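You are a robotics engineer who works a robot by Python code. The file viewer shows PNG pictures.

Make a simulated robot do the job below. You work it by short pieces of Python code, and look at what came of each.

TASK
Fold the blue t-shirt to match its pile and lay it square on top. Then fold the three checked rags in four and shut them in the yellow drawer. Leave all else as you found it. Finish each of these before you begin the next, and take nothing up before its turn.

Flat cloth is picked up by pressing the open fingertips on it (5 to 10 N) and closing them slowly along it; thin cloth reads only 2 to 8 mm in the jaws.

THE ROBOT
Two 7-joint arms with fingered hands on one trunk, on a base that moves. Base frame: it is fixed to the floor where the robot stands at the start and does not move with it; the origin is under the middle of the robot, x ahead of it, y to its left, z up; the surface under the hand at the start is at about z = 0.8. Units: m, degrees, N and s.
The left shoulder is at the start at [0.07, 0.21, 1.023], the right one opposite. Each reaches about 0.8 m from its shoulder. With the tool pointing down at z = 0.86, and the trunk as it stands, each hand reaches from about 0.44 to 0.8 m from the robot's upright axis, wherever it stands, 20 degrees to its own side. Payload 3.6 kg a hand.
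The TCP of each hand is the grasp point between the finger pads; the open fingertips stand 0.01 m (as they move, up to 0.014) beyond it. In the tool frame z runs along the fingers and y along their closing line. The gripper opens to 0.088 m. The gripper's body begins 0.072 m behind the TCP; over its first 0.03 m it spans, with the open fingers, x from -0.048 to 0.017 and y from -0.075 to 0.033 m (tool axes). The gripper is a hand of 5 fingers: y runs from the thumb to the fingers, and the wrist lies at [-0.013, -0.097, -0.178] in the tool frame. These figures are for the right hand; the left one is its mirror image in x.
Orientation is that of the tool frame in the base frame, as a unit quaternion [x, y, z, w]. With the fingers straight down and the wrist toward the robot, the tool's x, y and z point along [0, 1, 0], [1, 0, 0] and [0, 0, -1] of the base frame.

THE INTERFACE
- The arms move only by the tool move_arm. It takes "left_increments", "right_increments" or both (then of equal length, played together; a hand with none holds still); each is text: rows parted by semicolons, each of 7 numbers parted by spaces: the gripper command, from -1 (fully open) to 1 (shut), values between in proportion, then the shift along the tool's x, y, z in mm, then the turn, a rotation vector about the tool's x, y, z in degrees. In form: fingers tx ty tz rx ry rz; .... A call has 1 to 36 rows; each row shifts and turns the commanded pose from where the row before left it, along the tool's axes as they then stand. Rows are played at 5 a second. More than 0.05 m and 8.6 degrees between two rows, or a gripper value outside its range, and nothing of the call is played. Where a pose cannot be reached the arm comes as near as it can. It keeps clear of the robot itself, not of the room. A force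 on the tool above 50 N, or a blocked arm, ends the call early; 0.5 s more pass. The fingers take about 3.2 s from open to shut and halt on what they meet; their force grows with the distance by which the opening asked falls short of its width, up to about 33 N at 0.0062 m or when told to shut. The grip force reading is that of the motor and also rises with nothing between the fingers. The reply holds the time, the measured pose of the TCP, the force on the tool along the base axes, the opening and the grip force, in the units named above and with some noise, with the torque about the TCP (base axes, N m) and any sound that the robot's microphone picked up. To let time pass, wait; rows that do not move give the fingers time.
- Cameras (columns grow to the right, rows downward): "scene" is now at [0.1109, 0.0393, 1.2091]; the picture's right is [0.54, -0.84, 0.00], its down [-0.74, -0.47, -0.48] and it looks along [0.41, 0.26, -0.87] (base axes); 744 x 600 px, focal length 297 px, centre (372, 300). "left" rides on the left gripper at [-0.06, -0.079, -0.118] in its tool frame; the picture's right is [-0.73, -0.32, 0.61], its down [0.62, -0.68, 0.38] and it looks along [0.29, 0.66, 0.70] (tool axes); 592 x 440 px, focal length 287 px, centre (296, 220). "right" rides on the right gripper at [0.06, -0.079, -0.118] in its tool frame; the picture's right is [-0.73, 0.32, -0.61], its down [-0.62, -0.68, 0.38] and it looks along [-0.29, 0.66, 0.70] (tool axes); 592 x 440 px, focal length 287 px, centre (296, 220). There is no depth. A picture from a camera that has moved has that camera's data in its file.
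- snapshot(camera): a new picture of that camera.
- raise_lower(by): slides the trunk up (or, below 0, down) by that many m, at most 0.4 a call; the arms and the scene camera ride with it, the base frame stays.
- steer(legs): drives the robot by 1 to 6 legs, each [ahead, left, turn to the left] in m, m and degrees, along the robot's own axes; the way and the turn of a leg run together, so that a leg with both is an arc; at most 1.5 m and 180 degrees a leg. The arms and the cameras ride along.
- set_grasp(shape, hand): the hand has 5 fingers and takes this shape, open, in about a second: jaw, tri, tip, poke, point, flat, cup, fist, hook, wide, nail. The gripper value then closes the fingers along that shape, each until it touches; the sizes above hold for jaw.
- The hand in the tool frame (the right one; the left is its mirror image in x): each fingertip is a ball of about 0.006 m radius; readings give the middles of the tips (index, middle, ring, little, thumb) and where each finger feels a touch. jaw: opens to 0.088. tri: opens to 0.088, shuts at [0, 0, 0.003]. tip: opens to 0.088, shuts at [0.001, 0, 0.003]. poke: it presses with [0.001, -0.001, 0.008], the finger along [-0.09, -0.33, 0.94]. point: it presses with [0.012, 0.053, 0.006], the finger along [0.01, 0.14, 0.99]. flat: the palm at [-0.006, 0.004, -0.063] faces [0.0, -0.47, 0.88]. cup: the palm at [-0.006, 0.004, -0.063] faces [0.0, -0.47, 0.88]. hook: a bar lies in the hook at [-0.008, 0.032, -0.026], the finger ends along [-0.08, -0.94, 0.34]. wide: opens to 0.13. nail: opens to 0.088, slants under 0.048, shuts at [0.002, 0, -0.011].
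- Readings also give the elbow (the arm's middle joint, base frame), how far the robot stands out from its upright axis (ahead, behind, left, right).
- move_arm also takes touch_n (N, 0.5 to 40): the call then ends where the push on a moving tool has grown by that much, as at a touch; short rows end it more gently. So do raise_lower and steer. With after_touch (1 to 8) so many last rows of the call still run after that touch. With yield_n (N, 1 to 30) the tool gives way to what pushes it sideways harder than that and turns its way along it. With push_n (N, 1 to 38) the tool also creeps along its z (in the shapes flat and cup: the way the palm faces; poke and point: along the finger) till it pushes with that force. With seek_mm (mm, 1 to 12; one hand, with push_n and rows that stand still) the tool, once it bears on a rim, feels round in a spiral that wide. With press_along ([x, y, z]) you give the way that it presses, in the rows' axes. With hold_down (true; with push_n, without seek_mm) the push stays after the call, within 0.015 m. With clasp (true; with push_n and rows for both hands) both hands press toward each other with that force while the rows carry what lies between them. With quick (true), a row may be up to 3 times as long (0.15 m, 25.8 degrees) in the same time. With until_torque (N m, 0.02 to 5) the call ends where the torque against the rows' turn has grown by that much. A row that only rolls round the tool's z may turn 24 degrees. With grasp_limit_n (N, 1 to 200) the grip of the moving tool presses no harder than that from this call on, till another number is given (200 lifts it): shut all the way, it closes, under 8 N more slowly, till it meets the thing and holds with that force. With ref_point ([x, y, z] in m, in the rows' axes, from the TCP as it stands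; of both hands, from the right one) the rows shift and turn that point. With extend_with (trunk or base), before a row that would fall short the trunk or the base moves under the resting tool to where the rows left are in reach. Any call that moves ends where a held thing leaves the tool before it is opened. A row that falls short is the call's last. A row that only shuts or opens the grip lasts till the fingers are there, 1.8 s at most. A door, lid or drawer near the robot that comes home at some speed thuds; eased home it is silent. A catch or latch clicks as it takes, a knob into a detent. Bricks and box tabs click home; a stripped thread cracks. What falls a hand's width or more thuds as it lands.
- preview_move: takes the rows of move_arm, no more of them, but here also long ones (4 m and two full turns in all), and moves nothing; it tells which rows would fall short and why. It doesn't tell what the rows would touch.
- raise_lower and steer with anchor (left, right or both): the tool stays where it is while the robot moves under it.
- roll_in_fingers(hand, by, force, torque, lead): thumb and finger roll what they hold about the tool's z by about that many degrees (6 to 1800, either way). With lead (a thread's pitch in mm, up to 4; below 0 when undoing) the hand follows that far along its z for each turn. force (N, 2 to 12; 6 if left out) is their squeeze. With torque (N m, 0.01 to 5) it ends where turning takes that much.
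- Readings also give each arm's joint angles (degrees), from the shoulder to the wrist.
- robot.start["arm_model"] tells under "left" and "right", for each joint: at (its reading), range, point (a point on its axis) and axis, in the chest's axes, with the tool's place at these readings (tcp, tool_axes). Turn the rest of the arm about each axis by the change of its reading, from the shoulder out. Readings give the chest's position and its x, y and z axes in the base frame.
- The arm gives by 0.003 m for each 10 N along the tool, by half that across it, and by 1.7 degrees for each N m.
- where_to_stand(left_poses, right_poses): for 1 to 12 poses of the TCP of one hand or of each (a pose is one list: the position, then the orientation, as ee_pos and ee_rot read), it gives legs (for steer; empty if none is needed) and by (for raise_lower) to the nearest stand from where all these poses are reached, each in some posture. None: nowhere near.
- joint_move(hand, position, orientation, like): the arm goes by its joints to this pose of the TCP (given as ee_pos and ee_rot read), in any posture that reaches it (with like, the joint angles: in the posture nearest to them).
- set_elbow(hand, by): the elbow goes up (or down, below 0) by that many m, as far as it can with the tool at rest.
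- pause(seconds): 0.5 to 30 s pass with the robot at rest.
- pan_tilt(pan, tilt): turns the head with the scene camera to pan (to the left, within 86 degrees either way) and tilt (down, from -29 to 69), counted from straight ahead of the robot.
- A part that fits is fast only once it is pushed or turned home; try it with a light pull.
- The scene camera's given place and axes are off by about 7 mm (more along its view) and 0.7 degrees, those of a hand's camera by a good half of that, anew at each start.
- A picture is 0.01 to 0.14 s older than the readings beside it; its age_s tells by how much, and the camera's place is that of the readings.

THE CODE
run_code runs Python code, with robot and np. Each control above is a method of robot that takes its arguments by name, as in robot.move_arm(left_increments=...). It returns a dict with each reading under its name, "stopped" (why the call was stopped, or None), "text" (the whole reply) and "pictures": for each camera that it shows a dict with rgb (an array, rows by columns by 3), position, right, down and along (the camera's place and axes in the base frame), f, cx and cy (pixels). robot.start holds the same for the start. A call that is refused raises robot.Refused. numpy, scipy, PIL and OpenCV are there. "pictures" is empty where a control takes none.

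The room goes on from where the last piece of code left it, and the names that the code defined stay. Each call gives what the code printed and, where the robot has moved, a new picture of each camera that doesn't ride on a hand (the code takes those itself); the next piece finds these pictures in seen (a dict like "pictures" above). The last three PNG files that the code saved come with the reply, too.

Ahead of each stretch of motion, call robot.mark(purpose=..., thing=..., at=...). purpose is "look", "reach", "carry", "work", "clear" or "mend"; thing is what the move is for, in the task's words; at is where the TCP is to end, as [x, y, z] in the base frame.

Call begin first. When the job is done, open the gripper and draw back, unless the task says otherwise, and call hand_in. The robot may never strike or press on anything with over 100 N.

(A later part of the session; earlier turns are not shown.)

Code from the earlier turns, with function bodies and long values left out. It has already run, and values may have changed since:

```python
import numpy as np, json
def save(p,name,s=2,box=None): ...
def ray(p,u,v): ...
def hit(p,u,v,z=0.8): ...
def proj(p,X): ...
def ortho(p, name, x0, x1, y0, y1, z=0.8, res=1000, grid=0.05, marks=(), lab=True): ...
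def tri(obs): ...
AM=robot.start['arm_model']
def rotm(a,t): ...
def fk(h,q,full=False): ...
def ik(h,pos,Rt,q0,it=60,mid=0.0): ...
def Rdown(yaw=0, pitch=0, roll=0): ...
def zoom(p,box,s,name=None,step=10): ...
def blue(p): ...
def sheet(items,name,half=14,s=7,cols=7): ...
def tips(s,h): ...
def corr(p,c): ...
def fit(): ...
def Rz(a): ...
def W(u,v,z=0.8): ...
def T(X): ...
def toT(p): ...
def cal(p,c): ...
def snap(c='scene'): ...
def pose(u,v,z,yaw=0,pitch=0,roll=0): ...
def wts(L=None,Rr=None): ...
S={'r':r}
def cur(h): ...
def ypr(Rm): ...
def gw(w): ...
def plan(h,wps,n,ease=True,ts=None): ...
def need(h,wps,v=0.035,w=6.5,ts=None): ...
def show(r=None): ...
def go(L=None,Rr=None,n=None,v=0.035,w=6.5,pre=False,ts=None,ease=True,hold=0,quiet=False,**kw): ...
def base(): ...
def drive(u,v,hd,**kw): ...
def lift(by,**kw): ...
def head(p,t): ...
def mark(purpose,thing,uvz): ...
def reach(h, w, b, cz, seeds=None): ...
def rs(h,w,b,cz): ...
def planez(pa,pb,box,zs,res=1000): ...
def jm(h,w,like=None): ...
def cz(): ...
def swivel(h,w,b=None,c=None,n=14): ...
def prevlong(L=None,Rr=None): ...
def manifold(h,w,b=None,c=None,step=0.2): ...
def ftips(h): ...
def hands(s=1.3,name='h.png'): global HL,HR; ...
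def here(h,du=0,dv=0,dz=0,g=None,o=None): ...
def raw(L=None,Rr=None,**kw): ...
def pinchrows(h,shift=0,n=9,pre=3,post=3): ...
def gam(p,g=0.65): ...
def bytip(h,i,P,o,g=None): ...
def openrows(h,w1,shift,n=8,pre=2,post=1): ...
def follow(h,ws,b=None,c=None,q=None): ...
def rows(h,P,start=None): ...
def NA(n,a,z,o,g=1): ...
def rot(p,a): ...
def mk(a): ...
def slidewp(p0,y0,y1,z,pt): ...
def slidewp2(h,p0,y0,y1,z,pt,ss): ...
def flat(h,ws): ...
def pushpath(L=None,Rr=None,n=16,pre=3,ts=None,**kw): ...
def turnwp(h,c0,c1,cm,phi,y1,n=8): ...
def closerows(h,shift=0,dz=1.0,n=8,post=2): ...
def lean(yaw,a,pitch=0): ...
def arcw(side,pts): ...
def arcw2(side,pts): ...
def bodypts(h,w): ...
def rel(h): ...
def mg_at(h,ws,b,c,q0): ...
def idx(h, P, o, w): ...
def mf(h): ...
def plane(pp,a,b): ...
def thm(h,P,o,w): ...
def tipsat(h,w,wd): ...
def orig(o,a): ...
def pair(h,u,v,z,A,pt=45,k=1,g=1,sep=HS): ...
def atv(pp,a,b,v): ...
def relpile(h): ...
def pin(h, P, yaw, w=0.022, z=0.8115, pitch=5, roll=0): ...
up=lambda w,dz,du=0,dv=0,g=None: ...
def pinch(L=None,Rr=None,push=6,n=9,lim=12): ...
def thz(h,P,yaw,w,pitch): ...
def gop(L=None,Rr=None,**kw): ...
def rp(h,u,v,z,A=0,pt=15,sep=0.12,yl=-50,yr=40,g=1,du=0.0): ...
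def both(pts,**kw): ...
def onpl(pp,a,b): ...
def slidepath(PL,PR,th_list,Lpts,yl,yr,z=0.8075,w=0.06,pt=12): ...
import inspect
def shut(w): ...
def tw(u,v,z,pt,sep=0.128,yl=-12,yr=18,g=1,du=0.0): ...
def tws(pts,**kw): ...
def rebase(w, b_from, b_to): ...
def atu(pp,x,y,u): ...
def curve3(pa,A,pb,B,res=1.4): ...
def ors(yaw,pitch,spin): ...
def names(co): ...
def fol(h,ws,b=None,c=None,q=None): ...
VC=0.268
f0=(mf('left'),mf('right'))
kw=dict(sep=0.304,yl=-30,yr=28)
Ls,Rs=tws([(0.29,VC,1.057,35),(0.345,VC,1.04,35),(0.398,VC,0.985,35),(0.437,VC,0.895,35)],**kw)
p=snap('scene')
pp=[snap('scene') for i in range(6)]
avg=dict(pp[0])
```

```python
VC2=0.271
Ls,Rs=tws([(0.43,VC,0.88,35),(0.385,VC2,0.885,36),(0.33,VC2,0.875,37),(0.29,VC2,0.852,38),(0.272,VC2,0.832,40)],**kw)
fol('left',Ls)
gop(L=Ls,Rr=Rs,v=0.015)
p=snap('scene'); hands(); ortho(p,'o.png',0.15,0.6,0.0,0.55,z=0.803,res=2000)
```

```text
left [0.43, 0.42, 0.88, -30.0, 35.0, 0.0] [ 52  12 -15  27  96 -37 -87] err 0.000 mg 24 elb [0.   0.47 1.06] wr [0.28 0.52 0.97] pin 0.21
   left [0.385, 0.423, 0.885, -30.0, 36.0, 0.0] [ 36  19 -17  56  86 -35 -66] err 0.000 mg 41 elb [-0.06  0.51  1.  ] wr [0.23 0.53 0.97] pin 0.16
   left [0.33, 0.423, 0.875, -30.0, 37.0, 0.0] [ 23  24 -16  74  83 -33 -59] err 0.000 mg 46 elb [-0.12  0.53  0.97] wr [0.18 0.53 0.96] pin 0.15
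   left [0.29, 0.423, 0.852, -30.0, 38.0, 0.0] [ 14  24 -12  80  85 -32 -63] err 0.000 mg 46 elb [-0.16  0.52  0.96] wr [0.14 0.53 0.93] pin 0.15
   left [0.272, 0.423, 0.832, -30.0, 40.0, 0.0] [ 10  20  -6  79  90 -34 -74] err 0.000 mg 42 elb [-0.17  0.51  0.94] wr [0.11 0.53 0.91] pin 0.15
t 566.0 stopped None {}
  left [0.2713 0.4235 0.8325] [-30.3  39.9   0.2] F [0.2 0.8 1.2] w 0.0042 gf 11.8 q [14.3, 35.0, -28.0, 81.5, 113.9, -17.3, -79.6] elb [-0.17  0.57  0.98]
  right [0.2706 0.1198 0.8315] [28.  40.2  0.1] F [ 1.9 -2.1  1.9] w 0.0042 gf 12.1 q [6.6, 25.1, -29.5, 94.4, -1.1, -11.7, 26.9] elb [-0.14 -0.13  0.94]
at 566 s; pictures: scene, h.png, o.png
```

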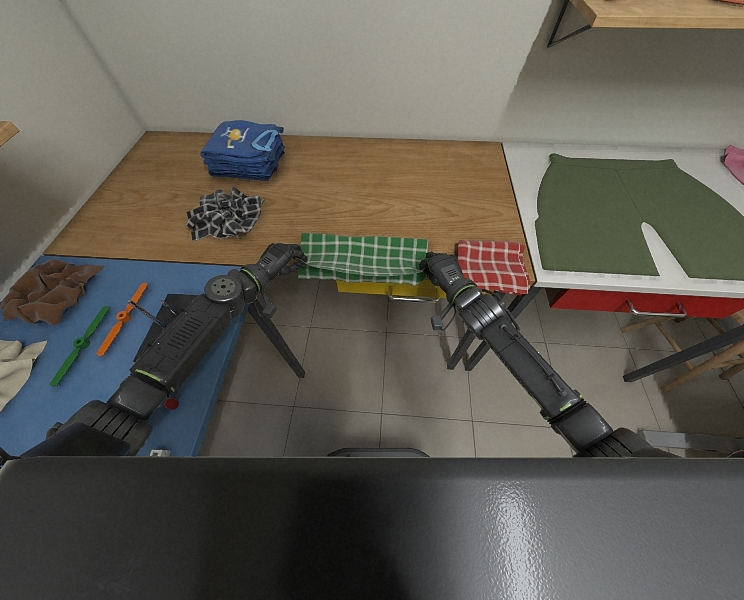

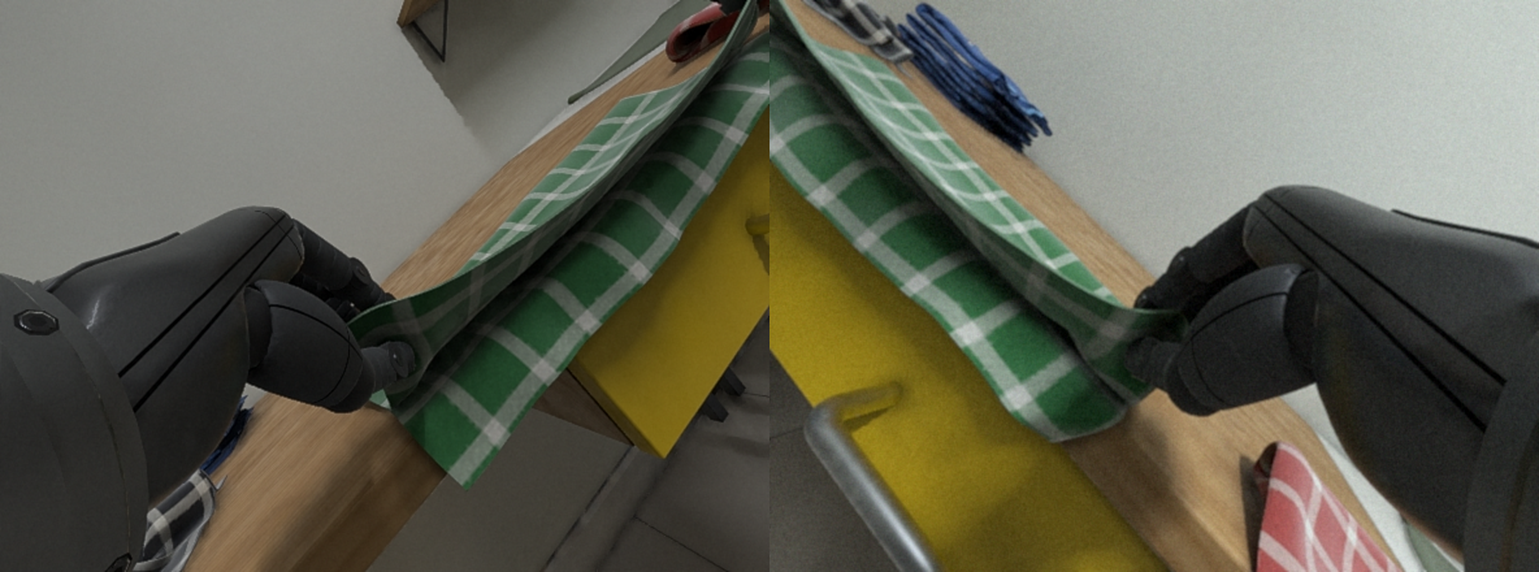

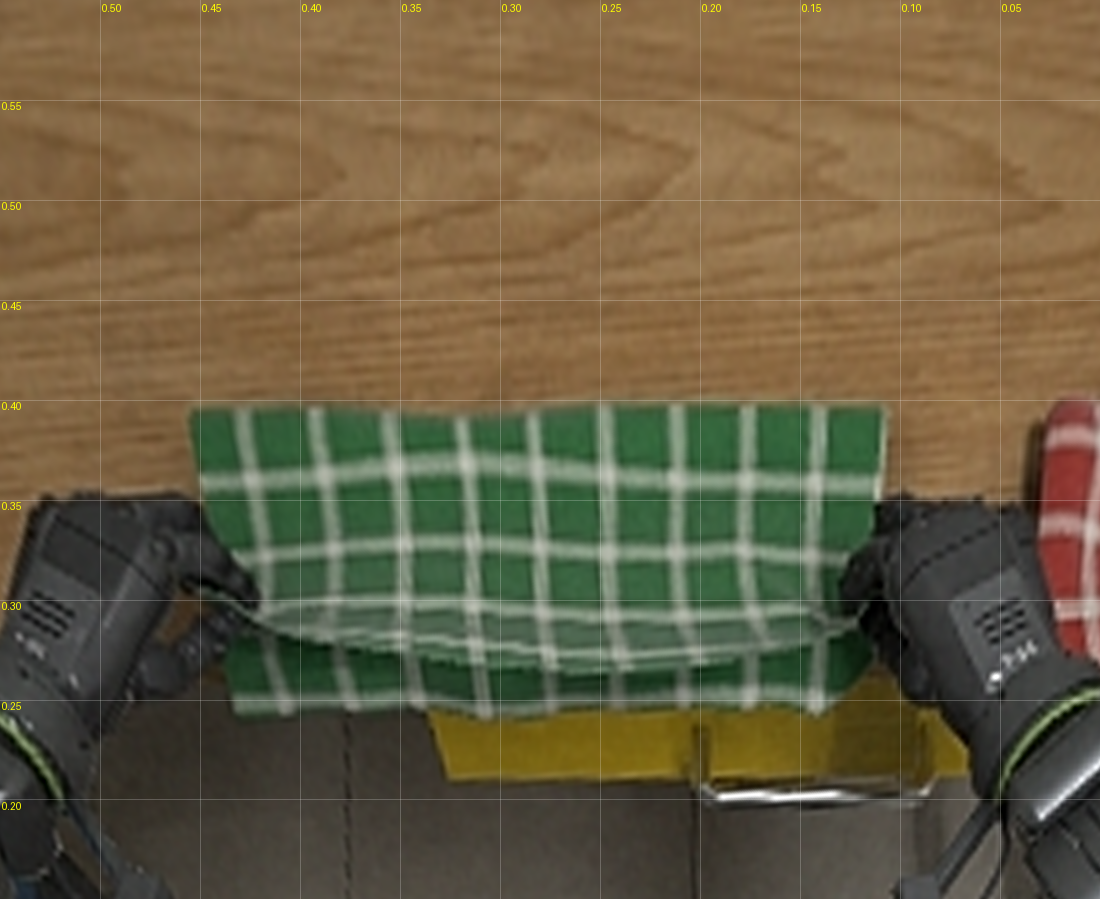

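```python
def slide(ths,Lp,yls,yrs,sep,z=0.8075,pt=12,w=0.06):
    A=[];B=[]
    for t,lp,yl,yr in zip(ths,Lp,yls,yrs):
        a=np.array([np.sin(np.radians(t)),-np.cos(np.radians(t))]); rp_=np.array(lp)+sep*a
        A.append(thz('left',(lp[0],lp[1],z),yl,w,pt)); B.append(thz('right',(rp_[0],rp_[1],z),yr,w,pt))
    return A,B
GL,GR=slide([0,6,16,28,48,70,91],[(0.372,0.405),(0.405,0.40),(0.425,0.378),(0.425,0.348),(0.395,0.332),(0.345,0.33),(0.288,0.333)],[-30,-30,-30,-28,-22,-18,-15],[20,20,23,30,42,52,60],0.205)
sL=[thm('left',(0.23,0.335,0.77),(-8,66,0),0.05),thm('left',(0.264,0.335,0.76),(-8,70,0),0.05)]
sR=[thm('right',(0.23,0.215,0.77),(22,66,0),0.05),thm('right',(0.268,0.22,0.76),(20,70,0),0.05)]
for b,c in [((-0.135,0.16,14.7),1.222),((-0.15,0.16,14.7),1.19)]:
    print(b,c); fol('left',GL+[(0.25,0.335,0.835,-10,45,0,0)]+sL,b=b,c=c); fol('right',GR+[(0.32,0.24,0.87,38,45,0,0)]+sR,b=b,c=c)
```

```text
(-0.135, 0.16, 14.7) 1.222
left [0.402, 0.388, 0.818, -30.0, 12.0, 0.0] [  88   25 -139   81  135   10  -32] err 0.000 mg 8 elb [0.12 0.56 1.19] wr [0.29 0.46 0.97] pin 0.25
   left [0.435, 0.383, 0.818, -30.0, 12.0, 0.0] [  84   22 -134   71  118    4  -15] err 0.000 mg 13 elb [0.13 0.54 1.17] wr [0.33 0.46 0.97] pin 0.26
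   left [0.455, 0.361, 0.818, -30.0, 12.0, 0.0] [  83   17 -132   65  106    2   -2] err 0.000 mg 14 elb [0.14 0.52 1.17] wr [0.35 0.44 0.97] pin 0.28
   left [0.456, 0.332, 0.818, -28.0, 12.0, 0.0] [  87   10 -143   67  138    9  -20] err 0.000 mg 4 elb [0.16 0.49 1.18] wr [0.35 0.4  0.97] pin 0.31
   left [0.427, 0.319, 0.818, -22.0, 12.0, 0.0] [  91    8 -147   79  164   21  -38] err 0.013 mg 0 elb [0.17 0.48 1.21] wr [0.31 0.38 0.98] pin 0.33
   left [0.378, 0.319, 0.818, -18.0, 12.0, 0.0] [  95   10 -147   93  164   34  -41] err 0.059 mg 0 elb [0.16 0.49 1.22] wr [0.26 0.36 0.98] pin 0.33
   left [0.322, 0.324, 0.818, -15.0, 12.0, 0.0] [  90   21 -142  107  164   45  -56] err 0.063 mg 0 elb [0.14 0.54 1.2 ] wr [0.2  0.37 0.97] pin 0.28
   left [0.25, 0.335, 0.835, -10.0, 45.0, 0.0] [ 19  47 -79 113 112  47 -72] err 0.000 mg 30 elb [-0.1   0.6   1.01] wr [0.06 0.38 0.89] pin 0.19
   left [0.24, 0.334, 0.8, -8.0, 66.0, 0.0] [ -1  33 -60  89  59  53 -36] err 0.000 mg 28 elb [-0.15  0.52  0.95] wr [0.04 0.37 0.78] pin 0.26
   left [0.272, 0.334, 0.79, -8.0, 70.0, 0.0] [  0  24 -52  77  45  53 -25] err 0.000 mg 28 elb [-0.13  0.49  0.93] wr [0.08 0.37 0.76] pin 0.27
right [0.405, 0.212, 0.818, 20.0, 12.0, 0.0] [ 13  14 -33  99  -6 -60  33] err 0.000 mg 20 elb [ 0.09 -0.06  0.93] wr [0.29 0.15 0.97]
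   right [0.459, 0.208, 0.818, 20.0, 12.0, 0.0] [ 23  17 -37  88   1 -56  36] err 0.000 mg 25 elb [ 0.14 -0.06  0.96] wr [0.34 0.15 0.97]
   right [0.514, 0.195, 0.818, 23.0, 12.0, 0.0] [ 33  20 -41  76  12 -47  32] err 0.000 mg 33 elb [ 0.18 -0.07  0.99] wr [0.4  0.13 0.97]
   right [0.551, 0.184, 0.818, 30.0, 12.0, 0.0] [ 42  22 -48  63  30 -37  18] err 0.000 mg 43 elb [ 0.21 -0.07  1.02] wr [0.44 0.11 0.97]
   right [0.573, 0.218, 0.818, 42.0, 12.0, 0.0] [ 53  16 -56  43  61 -29 -14] err 0.000 mg 38 elb [ 0.24 -0.02  1.05] wr [0.48 0.12 0.97]
   right [0.559, 0.287, 0.818, 52.0, 12.0, 0.0] [ 58   2 -52  23  78 -30 -43] err 0.000 mg 20 elb [0.24 0.05 1.08] wr [0.49 0.18 0.97]
   right [0.51, 0.367, 0.818, 60.0, 12.0, 0.0] [ 59  -7 -54  19  79 -30 -47] err 0.000 mg 16 elb [0.23 0.1  1.08] wr [0.46 0.25 0.97]
   right [0.32, 0.24, 0.87, 38.0, 45.0, 0.0] [-10  17 -30 113 -27 -18  37] err 0.000 mg 30 elb [-0.02 -0.11  0.92] wr [0.17 0.11 0.93]
   right [0.239, 0.219, 0.8, 22.0, 66.0, 0.0] [-27  -2 -22  88  13  43 -24] err 0.000 mg 20 elb [-0.13 -0.03  0.94] wr [0.06 0.13 0.78]
   right [0.275, 0.223, 0.79, 20.0, 70.0, 0.0] [-15   4 -32  77  30  52 -33] err 0.000 mg 26 elb [-0.07 -0.05  0.92] wr [0.09 0.14 0.76]
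(-0.15, 0.16, 14.7) 1.19
left [0.402, 0.388, 0.818, -30.0, 12.0, 0.0] [  93   24 -141   81  132    8  -24] err 0.000 mg 5 elb [0.12 0.56 1.18] wr [0.29 0.46 0.97] pin 0.25
   left [0.435, 0.383, 0.818, -30.0, 12.0, 0.0] [  80   27 -117   71   84   -8    8] err 0.000 mg 29 elb [0.1  0.56 1.13] wr [0.33 0.46 0.97] pin 0.22
   left [0.455, 0.361, 0.818, -30.0, 12.0, 0.0] [ 62  24 -83  65  73 -26  -5] err 0.000 mg 47 elb [0.09 0.54 1.06] wr [0.35 0.44 0.97] pin 0.18
   left [0.456, 0.332, 0.818, -28.0, 12.0, 0.0] [ 57  21 -75  67  58 -31   4] err 0.000 mg 43 elb [0.09 0.52 1.04] wr [0.35 0.4  0.97] pin 0.18
   left [0.427, 0.319, 0.818, -22.0, 12.0, 0.0] [ 50  23 -70  79  37 -39  23] err 0.000 mg 42 elb [0.06 0.53 1.01] wr [0.31 0.38 0.97] pin 0.16
   left [0.378, 0.319, 0.818, -18.0, 12.0, 0.0] [ 43  29 -67  94  25 -46  35] err 0.000 mg 35 elb [0.03 0.55 0.99] wr [0.26 0.37 0.97] pin 0.14
   left [0.322, 0.324, 0.818, -15.0, 12.0, 0.0] [ 37  35 -66 108  16 -52  44] err 0.000 mg 29 elb [-0.01  0.57  0.98] wr [0.2  0.37 0.97] pin 0.14
   left [0.25, 0.335, 0.835, -10.0, 45.0, 0.0] [ -6  36 -42 118 -54 -25  78] err 0.000 mg 25 elb [-0.18  0.54  0.93] wr [0.06 0.38 0.89] pin 0.25
   left [0.24, 0.334, 0.8, -8.0, 66.0, 0.0] [   9   38  -71   96 -107  -56  135] err 0.000 mg 25 elb [-0.13  0.55  0.94] wr [0.04 0.37 0.78] pin 0.23
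   left [0.272, 0.334, 0.79, -8.0, 70.0, 0.0] [  16   33  -76   85 -109  -61  141] err 0.000 mg 20 elb [-0.1   0.54  0.93] wr [0.08 0.37 0.76] pin 0.22
right [0.405, 0.212, 0.818, 20.0, 12.0, 0.0] [ 18  15 -33 101  -2 -65  33] err 0.000 mg 16 elb [ 0.1  -0.06  0.91] wr [0.29 0.15 0.97]
   right [0.459, 0.208, 0.818, 20.0, 12.0, 0.0] [ 28  19 -38  90   5 -60  36] err 0.000 mg 21 elb [ 0.15 -0.07  0.94] wr [0.34 0.15 0.97]
   right [0.514, 0.195, 0.818, 23.0, 12.0, 0.0] [ 38  22 -44  76  16 -50  32] err 0.000 mg 30 elb [ 0.18 -0.07  0.97] wr [0.4  0.13 0.97]
   right [0.551, 0.184, 0.818, 30.0, 12.0, 0.0] [ 47  23 -50  64  33 -40  18] err 0.000 mg 41 elb [ 0.21 -0.07  1.  ] wr [0.44 0.11 0.97]
   right [0.573, 0.218, 0.818, 42.0, 12.0, 0.0] [ 56  16 -55  43  62 -33 -14] err 0.000 mg 39 elb [ 0.24 -0.02  1.04] wr [0.48 0.12 0.97]
   right [0.559, 0.287, 0.818, 52.0, 12.0, 0.0] [ 62   2 -51  22  77 -33 -41] err 0.000 mg 20 elb [0.24 0.05 1.06] wr [0.49 0.18 0.97]
   right [0.51, 0.367, 0.818, 60.0, 12.0, 0.0] [ 62  -6 -55  20  78 -33 -43] err 0.000 mg 17 elb [0.22 0.09 1.06] wr [0.46 0.25 0.97]
   right [0.32, 0.24, 0.87, 38.0, 45.0, 0.0] [ -4  22 -34 117 -26 -25  41] err 0.000 mg 26 elb [ 0.   -0.12  0.9 ] wr [0.17 0.11 0.93]
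   right [0.239, 0.219, 0.8, 22.0, 66.0, 0.0] [-28  -4 -20  96   9  35 -22] err 0.000 mg 18 elb [-0.16 -0.03  0.91] wr [0.06 0.13 0.78]
   right [0.275, 0.223, 0.79, 20.0, 70.0, 0.0] [-17   4 -30  86  31  45 -35] err 0.000 mg 26 elb [-0.09 -0.05  0.89] wr [0.09 0.14 0.76]
at 566 s; pictures: none, as the robot has not moved
```

```python
mark('clear','green checked rag',(0.22,0.44,0.84))
Ls=[shut(thm('left',(0.266,0.425,0.8135),(-28,40,0),0.002)),thm('left',(0.263,0.427,0.812),(-27,42,0),0.012),thm('left',(0.254,0.432,0.813),(-25,44,0),0.03),thm('left',(0.215,0.44,0.818),(-20,42,0),0.045)]
Rs=[shut(thm('right',(0.265,0.118,0.8135),(28,40,0),0.002)),thm('right',(0.262,0.116,0.812),(27,42,0),0.012),thm('right',(0.254,0.112,0.813),(25,44,0),0.03),thm('right',(0.215,0.105,0.818),(20,42,0),0.045)]
fol('left',Ls)
gop(L=Ls,Rr=Rs,n=15,ts=[0.2,0.45,0.72,1.0],ease=False)
p=snap('scene'); hands(); ortho(p,'o.png',0.15,0.6,0.0,0.55,z=0.803,res=2000)
```

```text
left [0.269, 0.423, 0.82, -28.0, 40.0, 0.0] [ 10  23 -12  79  96 -27 -76] err 0.000 mg 46 elb [-0.18  0.52  0.95] wr [0.11 0.52 0.89] pin 0.16
   left [0.269, 0.424, 0.822, -27.0, 42.0, 0.0] [  8  17  -4  79  93 -31 -79] err 0.000 mg 40 elb [-0.18  0.49  0.94] wr [0.1  0.52 0.89] pin 0.17
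   left [0.266, 0.426, 0.83, -25.0, 44.0, 0.0] [  6  15  -1  81  92 -31 -80] err 0.000 mg 38 elb [-0.19  0.48  0.93] wr [0.1  0.52 0.89] pin 0.17
   left [0.233, 0.433, 0.839, -20.0, 42.0, 0.0] [ -2  22  -6  94  80 -21 -60] err 0.000 mg 44 elb [-0.23  0.51  0.94] wr [0.06 0.51 0.91] pin 0.17
t 569.7 stopped None {}
  left [0.233  0.4336 0.8394] [-19.9  42.2   0. ] F [0.3 1.2 1.9] w 0.0432 gf 0.0 q [5.5, 41.7, -31.1, 94.7, 114.9, 1.9, -75.6] elb [-0.21  0.6   0.99]
  right [0.2335 0.1117 0.8403] [20.  41.9 -0.1] F [ 2.9 -2.3  1.4] w 0.0435 gf 0.0 q [-6.5, 14.8, -18.4, 103.9, -10.5, -15.0, 22.7] elb [-0.21 -0.09  0.92]
at 570 s; pictures: scene, h.png, o.png
```

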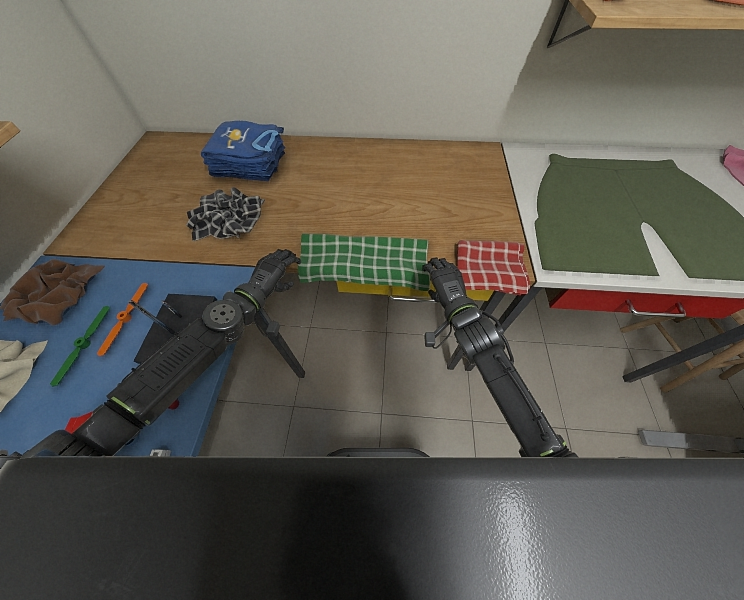

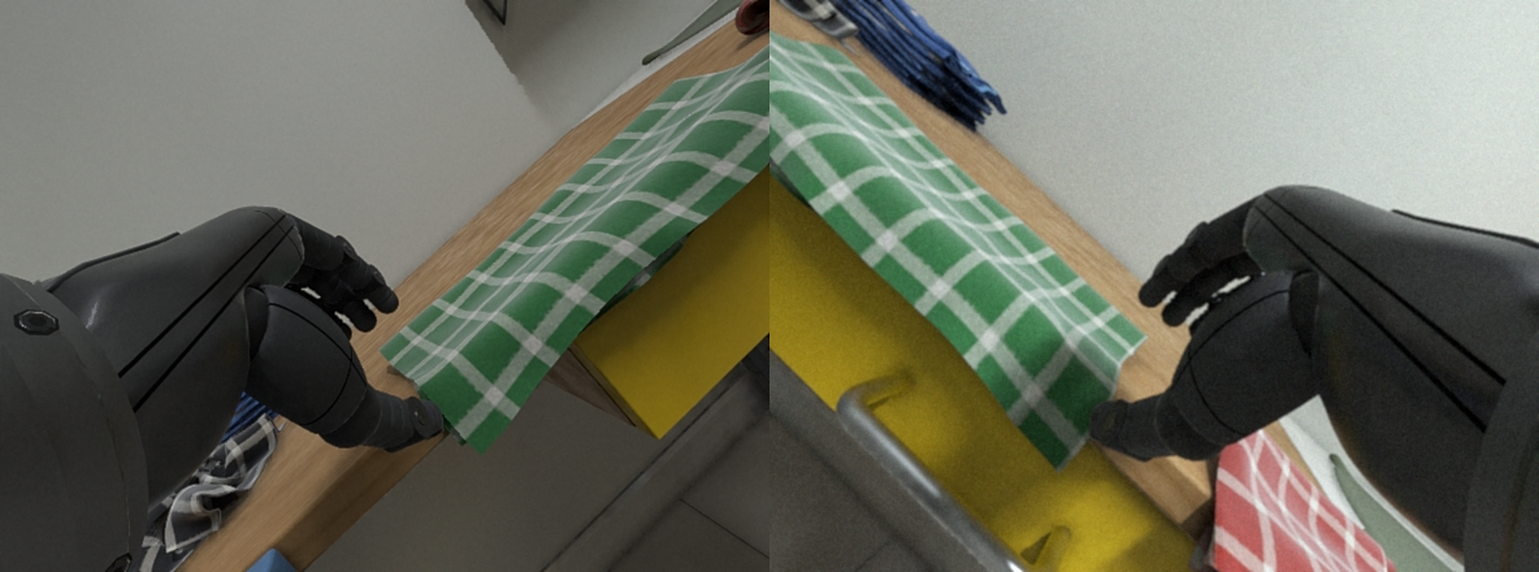

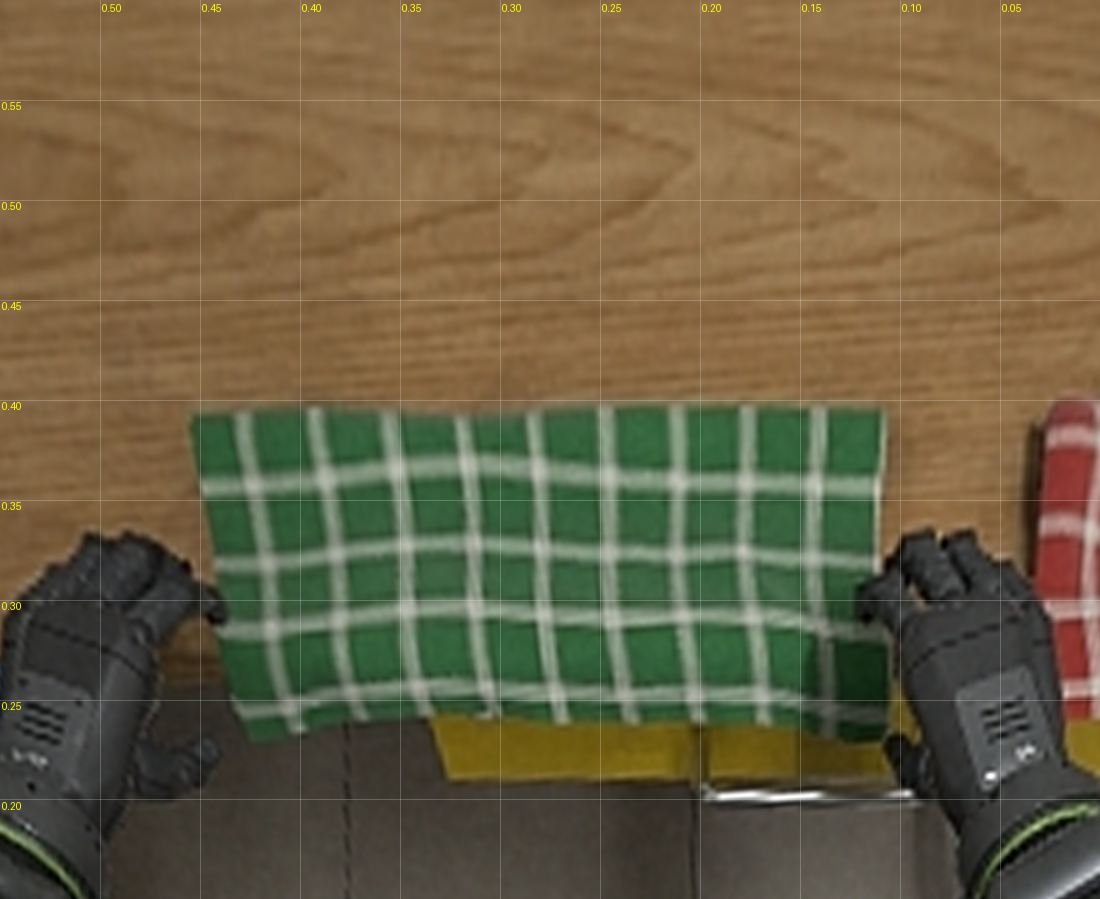

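```python
B4=(-0.145,0.16,14.7); b0=base()
GL,GR=slide([0,6,16,28,48,70,91],[(0.371,0.405),(0.405,0.40),(0.425,0.378),(0.425,0.348),(0.395,0.332),(0.345,0.33),(0.288,0.333)],[-24,-24,-24,-22,-20,-17,-15],[20,20,23,30,42,52,60],0.205)
l=rebase(up(GL[0],0.055),b0,B4); r=rebase(up(GR[0],0.055),b0,B4); print(np.round(l,3),np.round(r,3))
Lw=[(0.243,0.405,0.868,-38,29,0,gw(0.05)),l]; Rw=[(0.24,0.12,0.865,16,29,0,gw(0.05)),r]
fol('left',Lw); fol('right',Rw)
mark('reach','green checked rag',GL[0][:3])
gop(L=Lw,Rr=Rw,v=0.03)
```

```text
[  0.283   0.315   0.873 -34.3    12.      0.     -0.364] [ 0.252  0.138  0.873  9.7   12.     0.    -0.364]
left [0.243, 0.405, 0.868, -38.0, 29.0, 0.0] [ 39  55 -66  93 100  -9 -41] err 0.000 mg 51 elb [-0.13  0.64  1.08] wr [0.12 0.52 0.98] pin 0.14
   left [0.283, 0.315, 0.873, -34.3, 12.0, 0.0] [ 47  36 -64  88  49 -39  11] err 0.000 mg 41 elb [-0.05  0.57  1.05] wr [0.18 0.4  1.03] pin 0.19
right [0.24, 0.12, 0.865, 16.0, 29.0, 0.0] [  4  18 -26 110  -8 -43  28] err 0.000 mg 34 elb [-0.16 -0.1   0.93] wr [0.08 0.06 0.97]
   right [0.252, 0.138, 0.873, 9.7, 12.0, 0.0] [ 18  15 -32 105  -2 -69  32] err 0.000 mg 11 elb [-0.09 -0.07  0.94] wr [0.12 0.1  1.03]
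t 572.9 stopped None {}
  left [0.2821 0.3144 0.8737] [-34.4  12.3   0.1] F [0.1 0.3 0.2] w 0.0636 gf 0.0 q [100.0, 23.3, -144.9, 90.6, 162.5, 15.3, -46.7] elb [0.04 0.53 1.25]
  right [0.2512 0.1387 0.8728] [ 9.6 12.1 -0.3] F [ 2.1 -1.   0.1] w 0.0603 gf 0.1 q [14.9, 12.7, -28.7, 107.6, -3.5, -70.1, 28.3] elb [-0.1  -0.06  0.94]
at 573 s; pictures: scene
```

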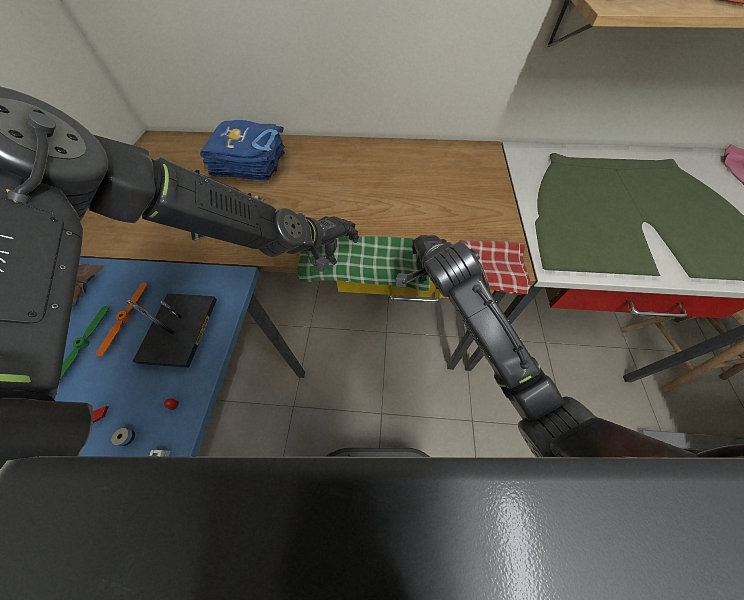

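```python
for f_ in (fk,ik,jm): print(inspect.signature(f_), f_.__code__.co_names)
q0=np.array(S['r']['left_joints'] if 'left_joints' in S['r'] else S['r'][[k for k in S['r'] if 'left' in k and 'joint' in k][0]])
print([k for k in S['r']])
print(fk('left',q0))
print({h:[j['range'] for j in AM[h]['joints']] if 'joints' in AM[h] else AM[h].keys() for h in AM})
```

```text
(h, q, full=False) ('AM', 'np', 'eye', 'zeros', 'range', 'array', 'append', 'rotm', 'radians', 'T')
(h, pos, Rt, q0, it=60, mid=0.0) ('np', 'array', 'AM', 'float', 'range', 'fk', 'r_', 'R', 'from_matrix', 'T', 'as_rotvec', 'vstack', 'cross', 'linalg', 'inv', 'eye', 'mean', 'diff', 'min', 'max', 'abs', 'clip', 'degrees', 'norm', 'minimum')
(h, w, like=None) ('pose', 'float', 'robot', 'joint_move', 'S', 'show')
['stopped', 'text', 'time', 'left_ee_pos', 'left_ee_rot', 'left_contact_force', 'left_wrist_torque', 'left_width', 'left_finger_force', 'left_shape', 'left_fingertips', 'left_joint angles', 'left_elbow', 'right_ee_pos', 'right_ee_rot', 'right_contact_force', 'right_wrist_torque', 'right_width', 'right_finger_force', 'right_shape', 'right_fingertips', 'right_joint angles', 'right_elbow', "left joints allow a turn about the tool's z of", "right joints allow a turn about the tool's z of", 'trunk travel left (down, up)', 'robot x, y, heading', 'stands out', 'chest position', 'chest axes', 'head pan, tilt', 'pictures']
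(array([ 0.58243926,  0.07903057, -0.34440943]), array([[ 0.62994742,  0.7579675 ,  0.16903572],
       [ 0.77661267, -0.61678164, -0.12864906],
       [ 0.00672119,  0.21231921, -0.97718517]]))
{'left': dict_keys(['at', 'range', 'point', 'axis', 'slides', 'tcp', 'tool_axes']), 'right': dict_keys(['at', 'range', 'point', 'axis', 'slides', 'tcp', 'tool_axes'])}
at 573 s; pictures: none, as the robot has not moved
```

```python
print(AM['left']['range'])
p0_,R0_=fk('left',q0)
res=ik('left',p0_+np.array([0,0,0.005]),R0_,np.array([55,38,-75,88,50,-33,20.])); print(res)
q1=np.array(res[0])
for t_ in np.linspace(0,1,9):
    a,b_=fk('left',q0+(q1-q0)*t_); print(round(t_,2),(a-p0_).round(3),np.round(ypr(b_)))
```

```text
[[-66.0, 170.0], [-23.0, 147.0], [-147.0, 147.0], [2.0, 144.0], [-164.0, 164.0], [-81.0, 81.0], [-172.0, 172.0]]
(array([ 52.59727075,  37.77283677, -70.87517254,  91.2054084 ,
        47.56956317, -37.40192736,  17.59109675]), np.float64(1.932381937679199e-16), np.float64(43.598072640472736))
0.0 [0. 0. 0.] [-39.  12.   0.]
0.12 [-0.032 -0.054 -0.   ] [-46.  14.  -7.]
0.25 [-0.058 -0.091  0.005] [-51.  16. -12.]
0.38 [-0.075 -0.11   0.01 ] [-55.  17. -15.]
0.5 [-0.08  -0.116  0.014] [-57.  17. -15.]
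0.62 [-0.073 -0.108  0.014] [-57.  17. -13.]
0.75 [-0.055 -0.087  0.011] [-54.  15.  -9.]
0.88 [-0.029 -0.051  0.008] [-48.  14.  -5.]
1.0 [-0.    -0.     0.005] [-39.  12.   0.]
at 573 s; pictures: none, as the robot has not moved
```

```python
for seed in ([100,23,-140,91,-18,-15,130],[90,32,-125,90,30,-18,80],[80,38,-110,90,45,-20,55],[70,40,-95,90,50,-25,40]):
    res=ik('left',p0_+np.array([0,0,0.005]),R0_,np.array(seed,float)); q1=np.array(res[0])
    D=np.array([fk('left',q0+(q1-q0)*t_)[0]-p0_ for t_ in np.linspace(0,1,21)])
    print(q1.round(),round(res[2]),D.min(0).round(3),D.max(0).round(3))
```

```text
[  85.   36. -117.   91.   34.  -19.   61.] 30 [-0.049 -0.042 -0.005] [0.    0.    0.005]
[ 72.  39. -99.  91.  44. -26.  39.] 48 [-0.059 -0.067 -0.001] [0.    0.    0.005]
[ 65.  40. -89.  91.  47. -30.  30.] 51 [-0.066 -0.082 -0.   ] [0.    0.    0.005]
[ 60.  39. -82.  91.  47. -33.  25.] 48 [-0.071 -0.094 -0.001] [0.    0.    0.008]
at 573 s; pictures: none, as the robot has not moved
```

```python
mark('mend','green checked rag',(0.282,0.315,0.878))
jm('left',(0.283,0.315,0.878,-34.3,12,0),like=[80,37,-110,91,39,-22,52])
mark('reach','green checked rag',GL[0][:3])
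drive(*B4)
head(-8,62)
show()
p=snap('scene'); hands(); ortho(p,'o.png',0.15,0.6,0.0,0.55,z=0.803,res=2000)
```

```text
t 575.4 stopped None {}
  left [0.2825 0.3149 0.8778] [-34.3  11.8  -0.3] F [0.  0.1 0.3] w 0.0636 gf 0.0 q [81.6, 36.7, -113.1, 90.5, 38.9, -19.7, 53.7] elb [0.   0.58 1.17]
  right [0.2513 0.1387 0.8727] [ 9.6 12.1 -0.3] F [ 1.9 -1.3  0.8] w 0.0603 gf 0.0 q [14.8, 12.7, -28.7, 107.4, -3.6, -69.8, 28.4] elb [-0.1  -0.06  0.94]
base [-0.144  0.161 15.   ] None [0.64, 0.27, 0.45, 0.33]
t 578.7 stopped None {}
  left [0.4027 0.3921 0.8777] [-24.1  12.1  -0. ] F [0.  0.1 0.3] w 0.0636 gf 0.0 q [81.2, 36.9, -112.6, 90.6, 38.2, -19.9, 53.8] elb [0.08 0.61 1.17]
  right [0.4033 0.2128 0.8727] [19.8 12.1 -0.2] F [ 2.1 -0.6  0.9] w 0.0603 gf 0.0 q [14.8, 12.7, -28.7, 107.4, -3.6, -69.8, 28.4] elb [ 0.09 -0.05  0.94]
at 579 s; pictures: scene, h.png, o.png
```

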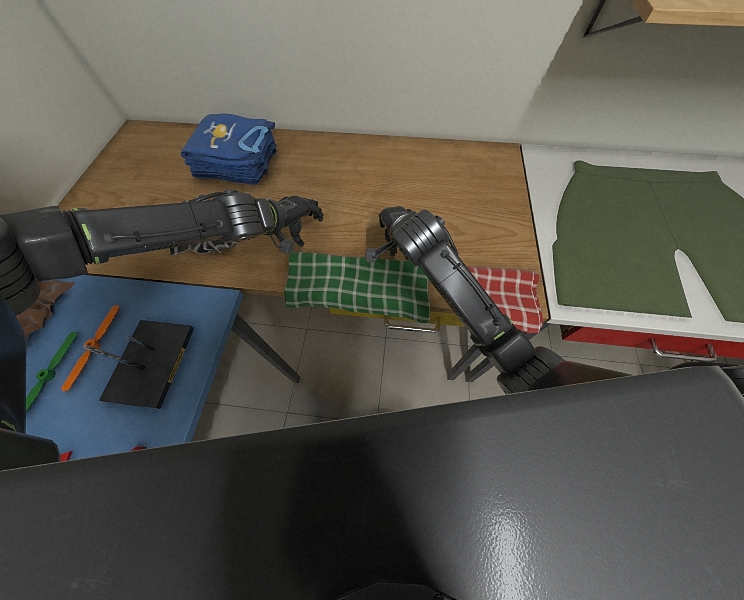

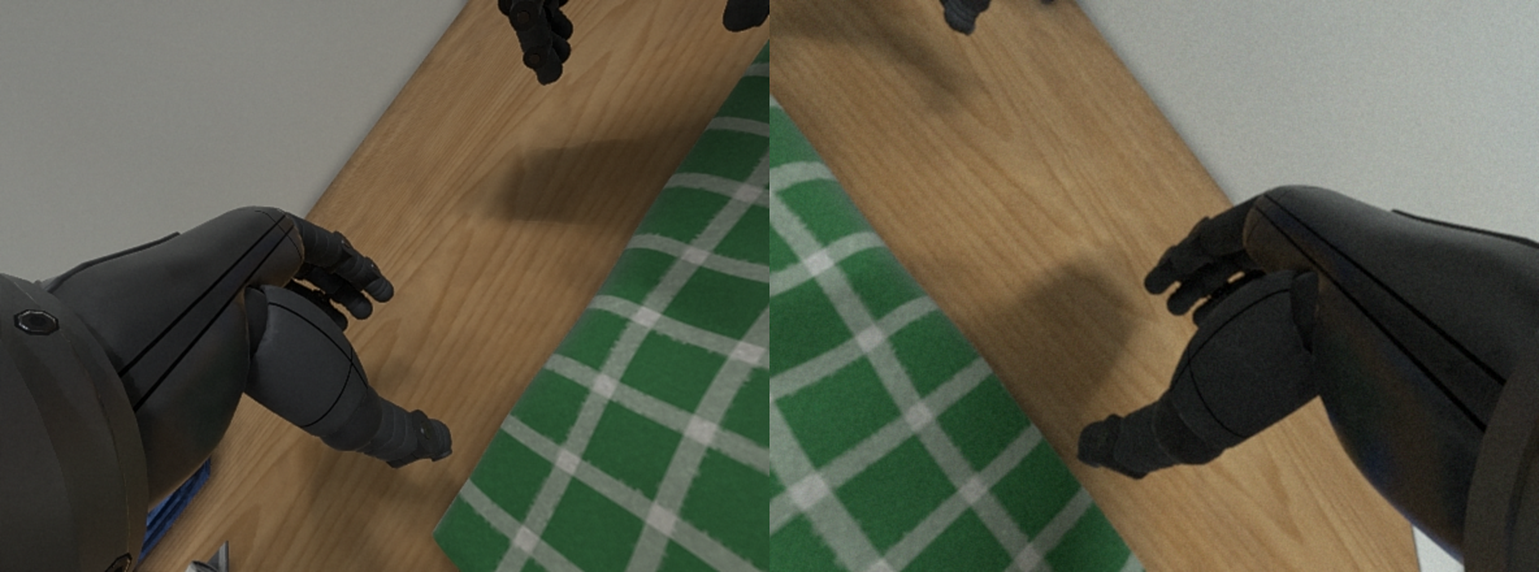

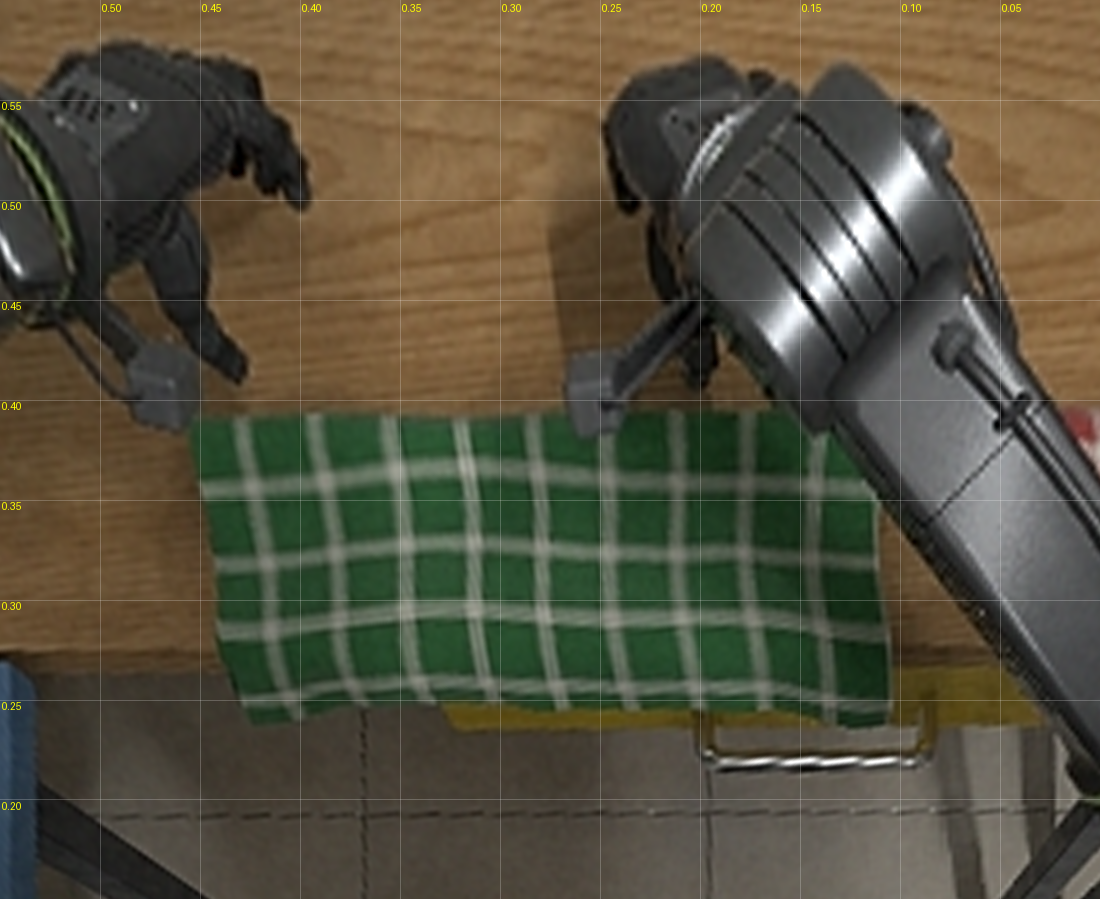

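```python
GL,GR=slide([0,6,16,28,48,68,83],[(0.368,0.406),(0.402,0.401),(0.422,0.379),(0.422,0.349),(0.393,0.333),(0.345,0.33),(0.290,0.333)],[-24,-24,-24,-22,-20,-17,-15],[20,20,23,30,42,52,58],0.205)
f0=(mf('left'),mf('right'))
gop(L=[GL[0]],Rr=[GR[0]],v=0.014,hold=2)
print(mf('left')-f0[0],mf('right')-f0[1],ftips('left')[4],ftips('right')[4])
mark('work','green checked rag',GL[-1][:3])
gop(L=GL[1:4],Rr=GR[1:4],v=0.018)
print(mf('left')-f0[0],mf('right')-f0[1])
p=snap('scene'); hands(); ortho(p,'o.png',0.15,0.7,-0.1,0.55,z=0.803,res=1600)
```

```text
t 580.6 stopped None {}
  left [0.3995 0.392  0.8186] [-24.1  12.   -0.1] F [-0.1  0.4  1.9] w 0.0588 gf 0.0 q [70.8, 34.4, -108.1, 82.8, 31.0, -16.7, 54.1] elb [0.07 0.59 1.13]
  right [0.4004 0.213  0.819 ] [19.8 12.  -0.1] F [ 2.  -0.9  2.8] w 0.06 gf 0.1 q [11.6, 12.1, -29.5, 100.2, -6.7, -60.3, 30.3] elb [ 0.07 -0.05  0.93]
[0.05 0.32 1.56] [ 0.03 -0.03  0.98] [0.36672753 0.40641381 0.80871675] [0.36808274 0.20162541 0.80896178]
t 583.6 stopped None {}
  left [0.454  0.3362 0.8183] [-22.1  11.7   0.4] F [0.5 1.6 4.9] w 0.0603 gf 0.0 q [72.0, 19.7, -109.3, 68.5, 36.8, -18.4, 54.8] elb [0.12 0.53 1.12]
  right [0.549  0.1857 0.8188] [30.1 11.8  0.5] F [0.4 0.1 3.1] w 0.0597 gf 0.1 q [36.5, 16.1, -30.5, 63.2, 26.7, -41.7, 4.4] elb [ 0.19 -0.04  1.  ]
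[0.49 1.53 4.6 ] [-1.7   0.72  2.2 ]
at 584 s; pictures: scene, h.png, o.png
```

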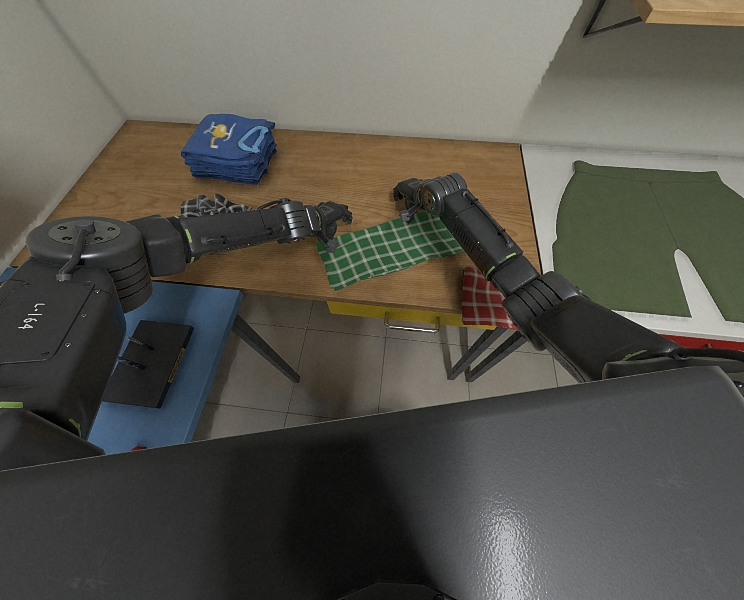

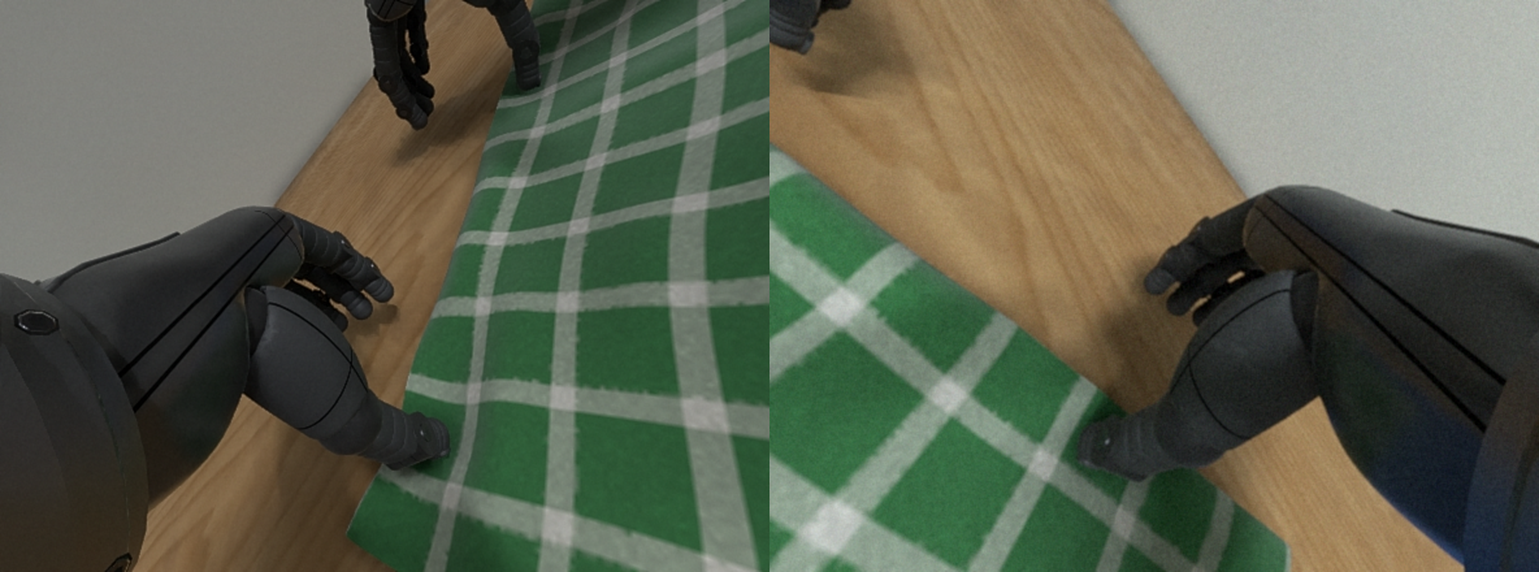

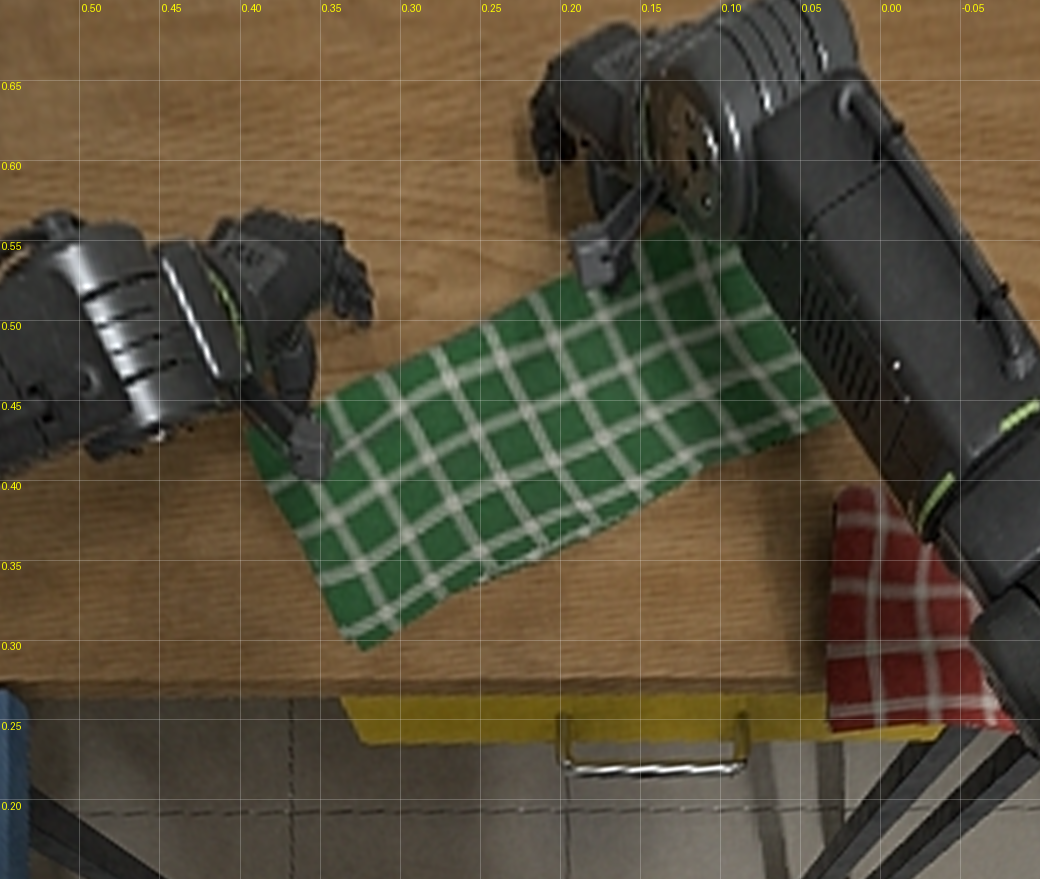

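```python
GL,GR=slide([48,69,88],[(0.393,0.333),(0.345,0.33),(0.292,0.333)],[-20,-17,-15],[42,52,58],0.205,z=0.8079)
gop(L=GL,Rr=GR,v=0.018)
print(mf('left')-f0[0],mf('right')-f0[1])
p=snap('scene'); hands(); ortho(p,'o.png',0.15,0.7,-0.1,0.55,z=0.803,res=1600)
```

```text
t 587.2 stopped None {}
  left [0.3253 0.3234 0.8192] [-15.1  12.2  -0.2] F [0.4 0.2 1.6] w 0.0609 gf 0.0 q [57.6, 36.3, -97.5, 104.5, 7.1, -45.0, 73.0] elb [0.04 0.59 1.08]
  right [0.517  0.3564 0.8185] [58.2 12.  -0.4] F [ 2.3 -1.9  4.4] w 0.0576 gf 0.1 q [57.9, -2.4, -56.1, 24.9, 75.6, -29.8, -39.6] elb [0.23 0.08 1.07]
[0.33 0.14 1.3 ] [ 0.17 -1.25  3.5 ]
at 587 s; pictures: scene, h.png, o.png
```

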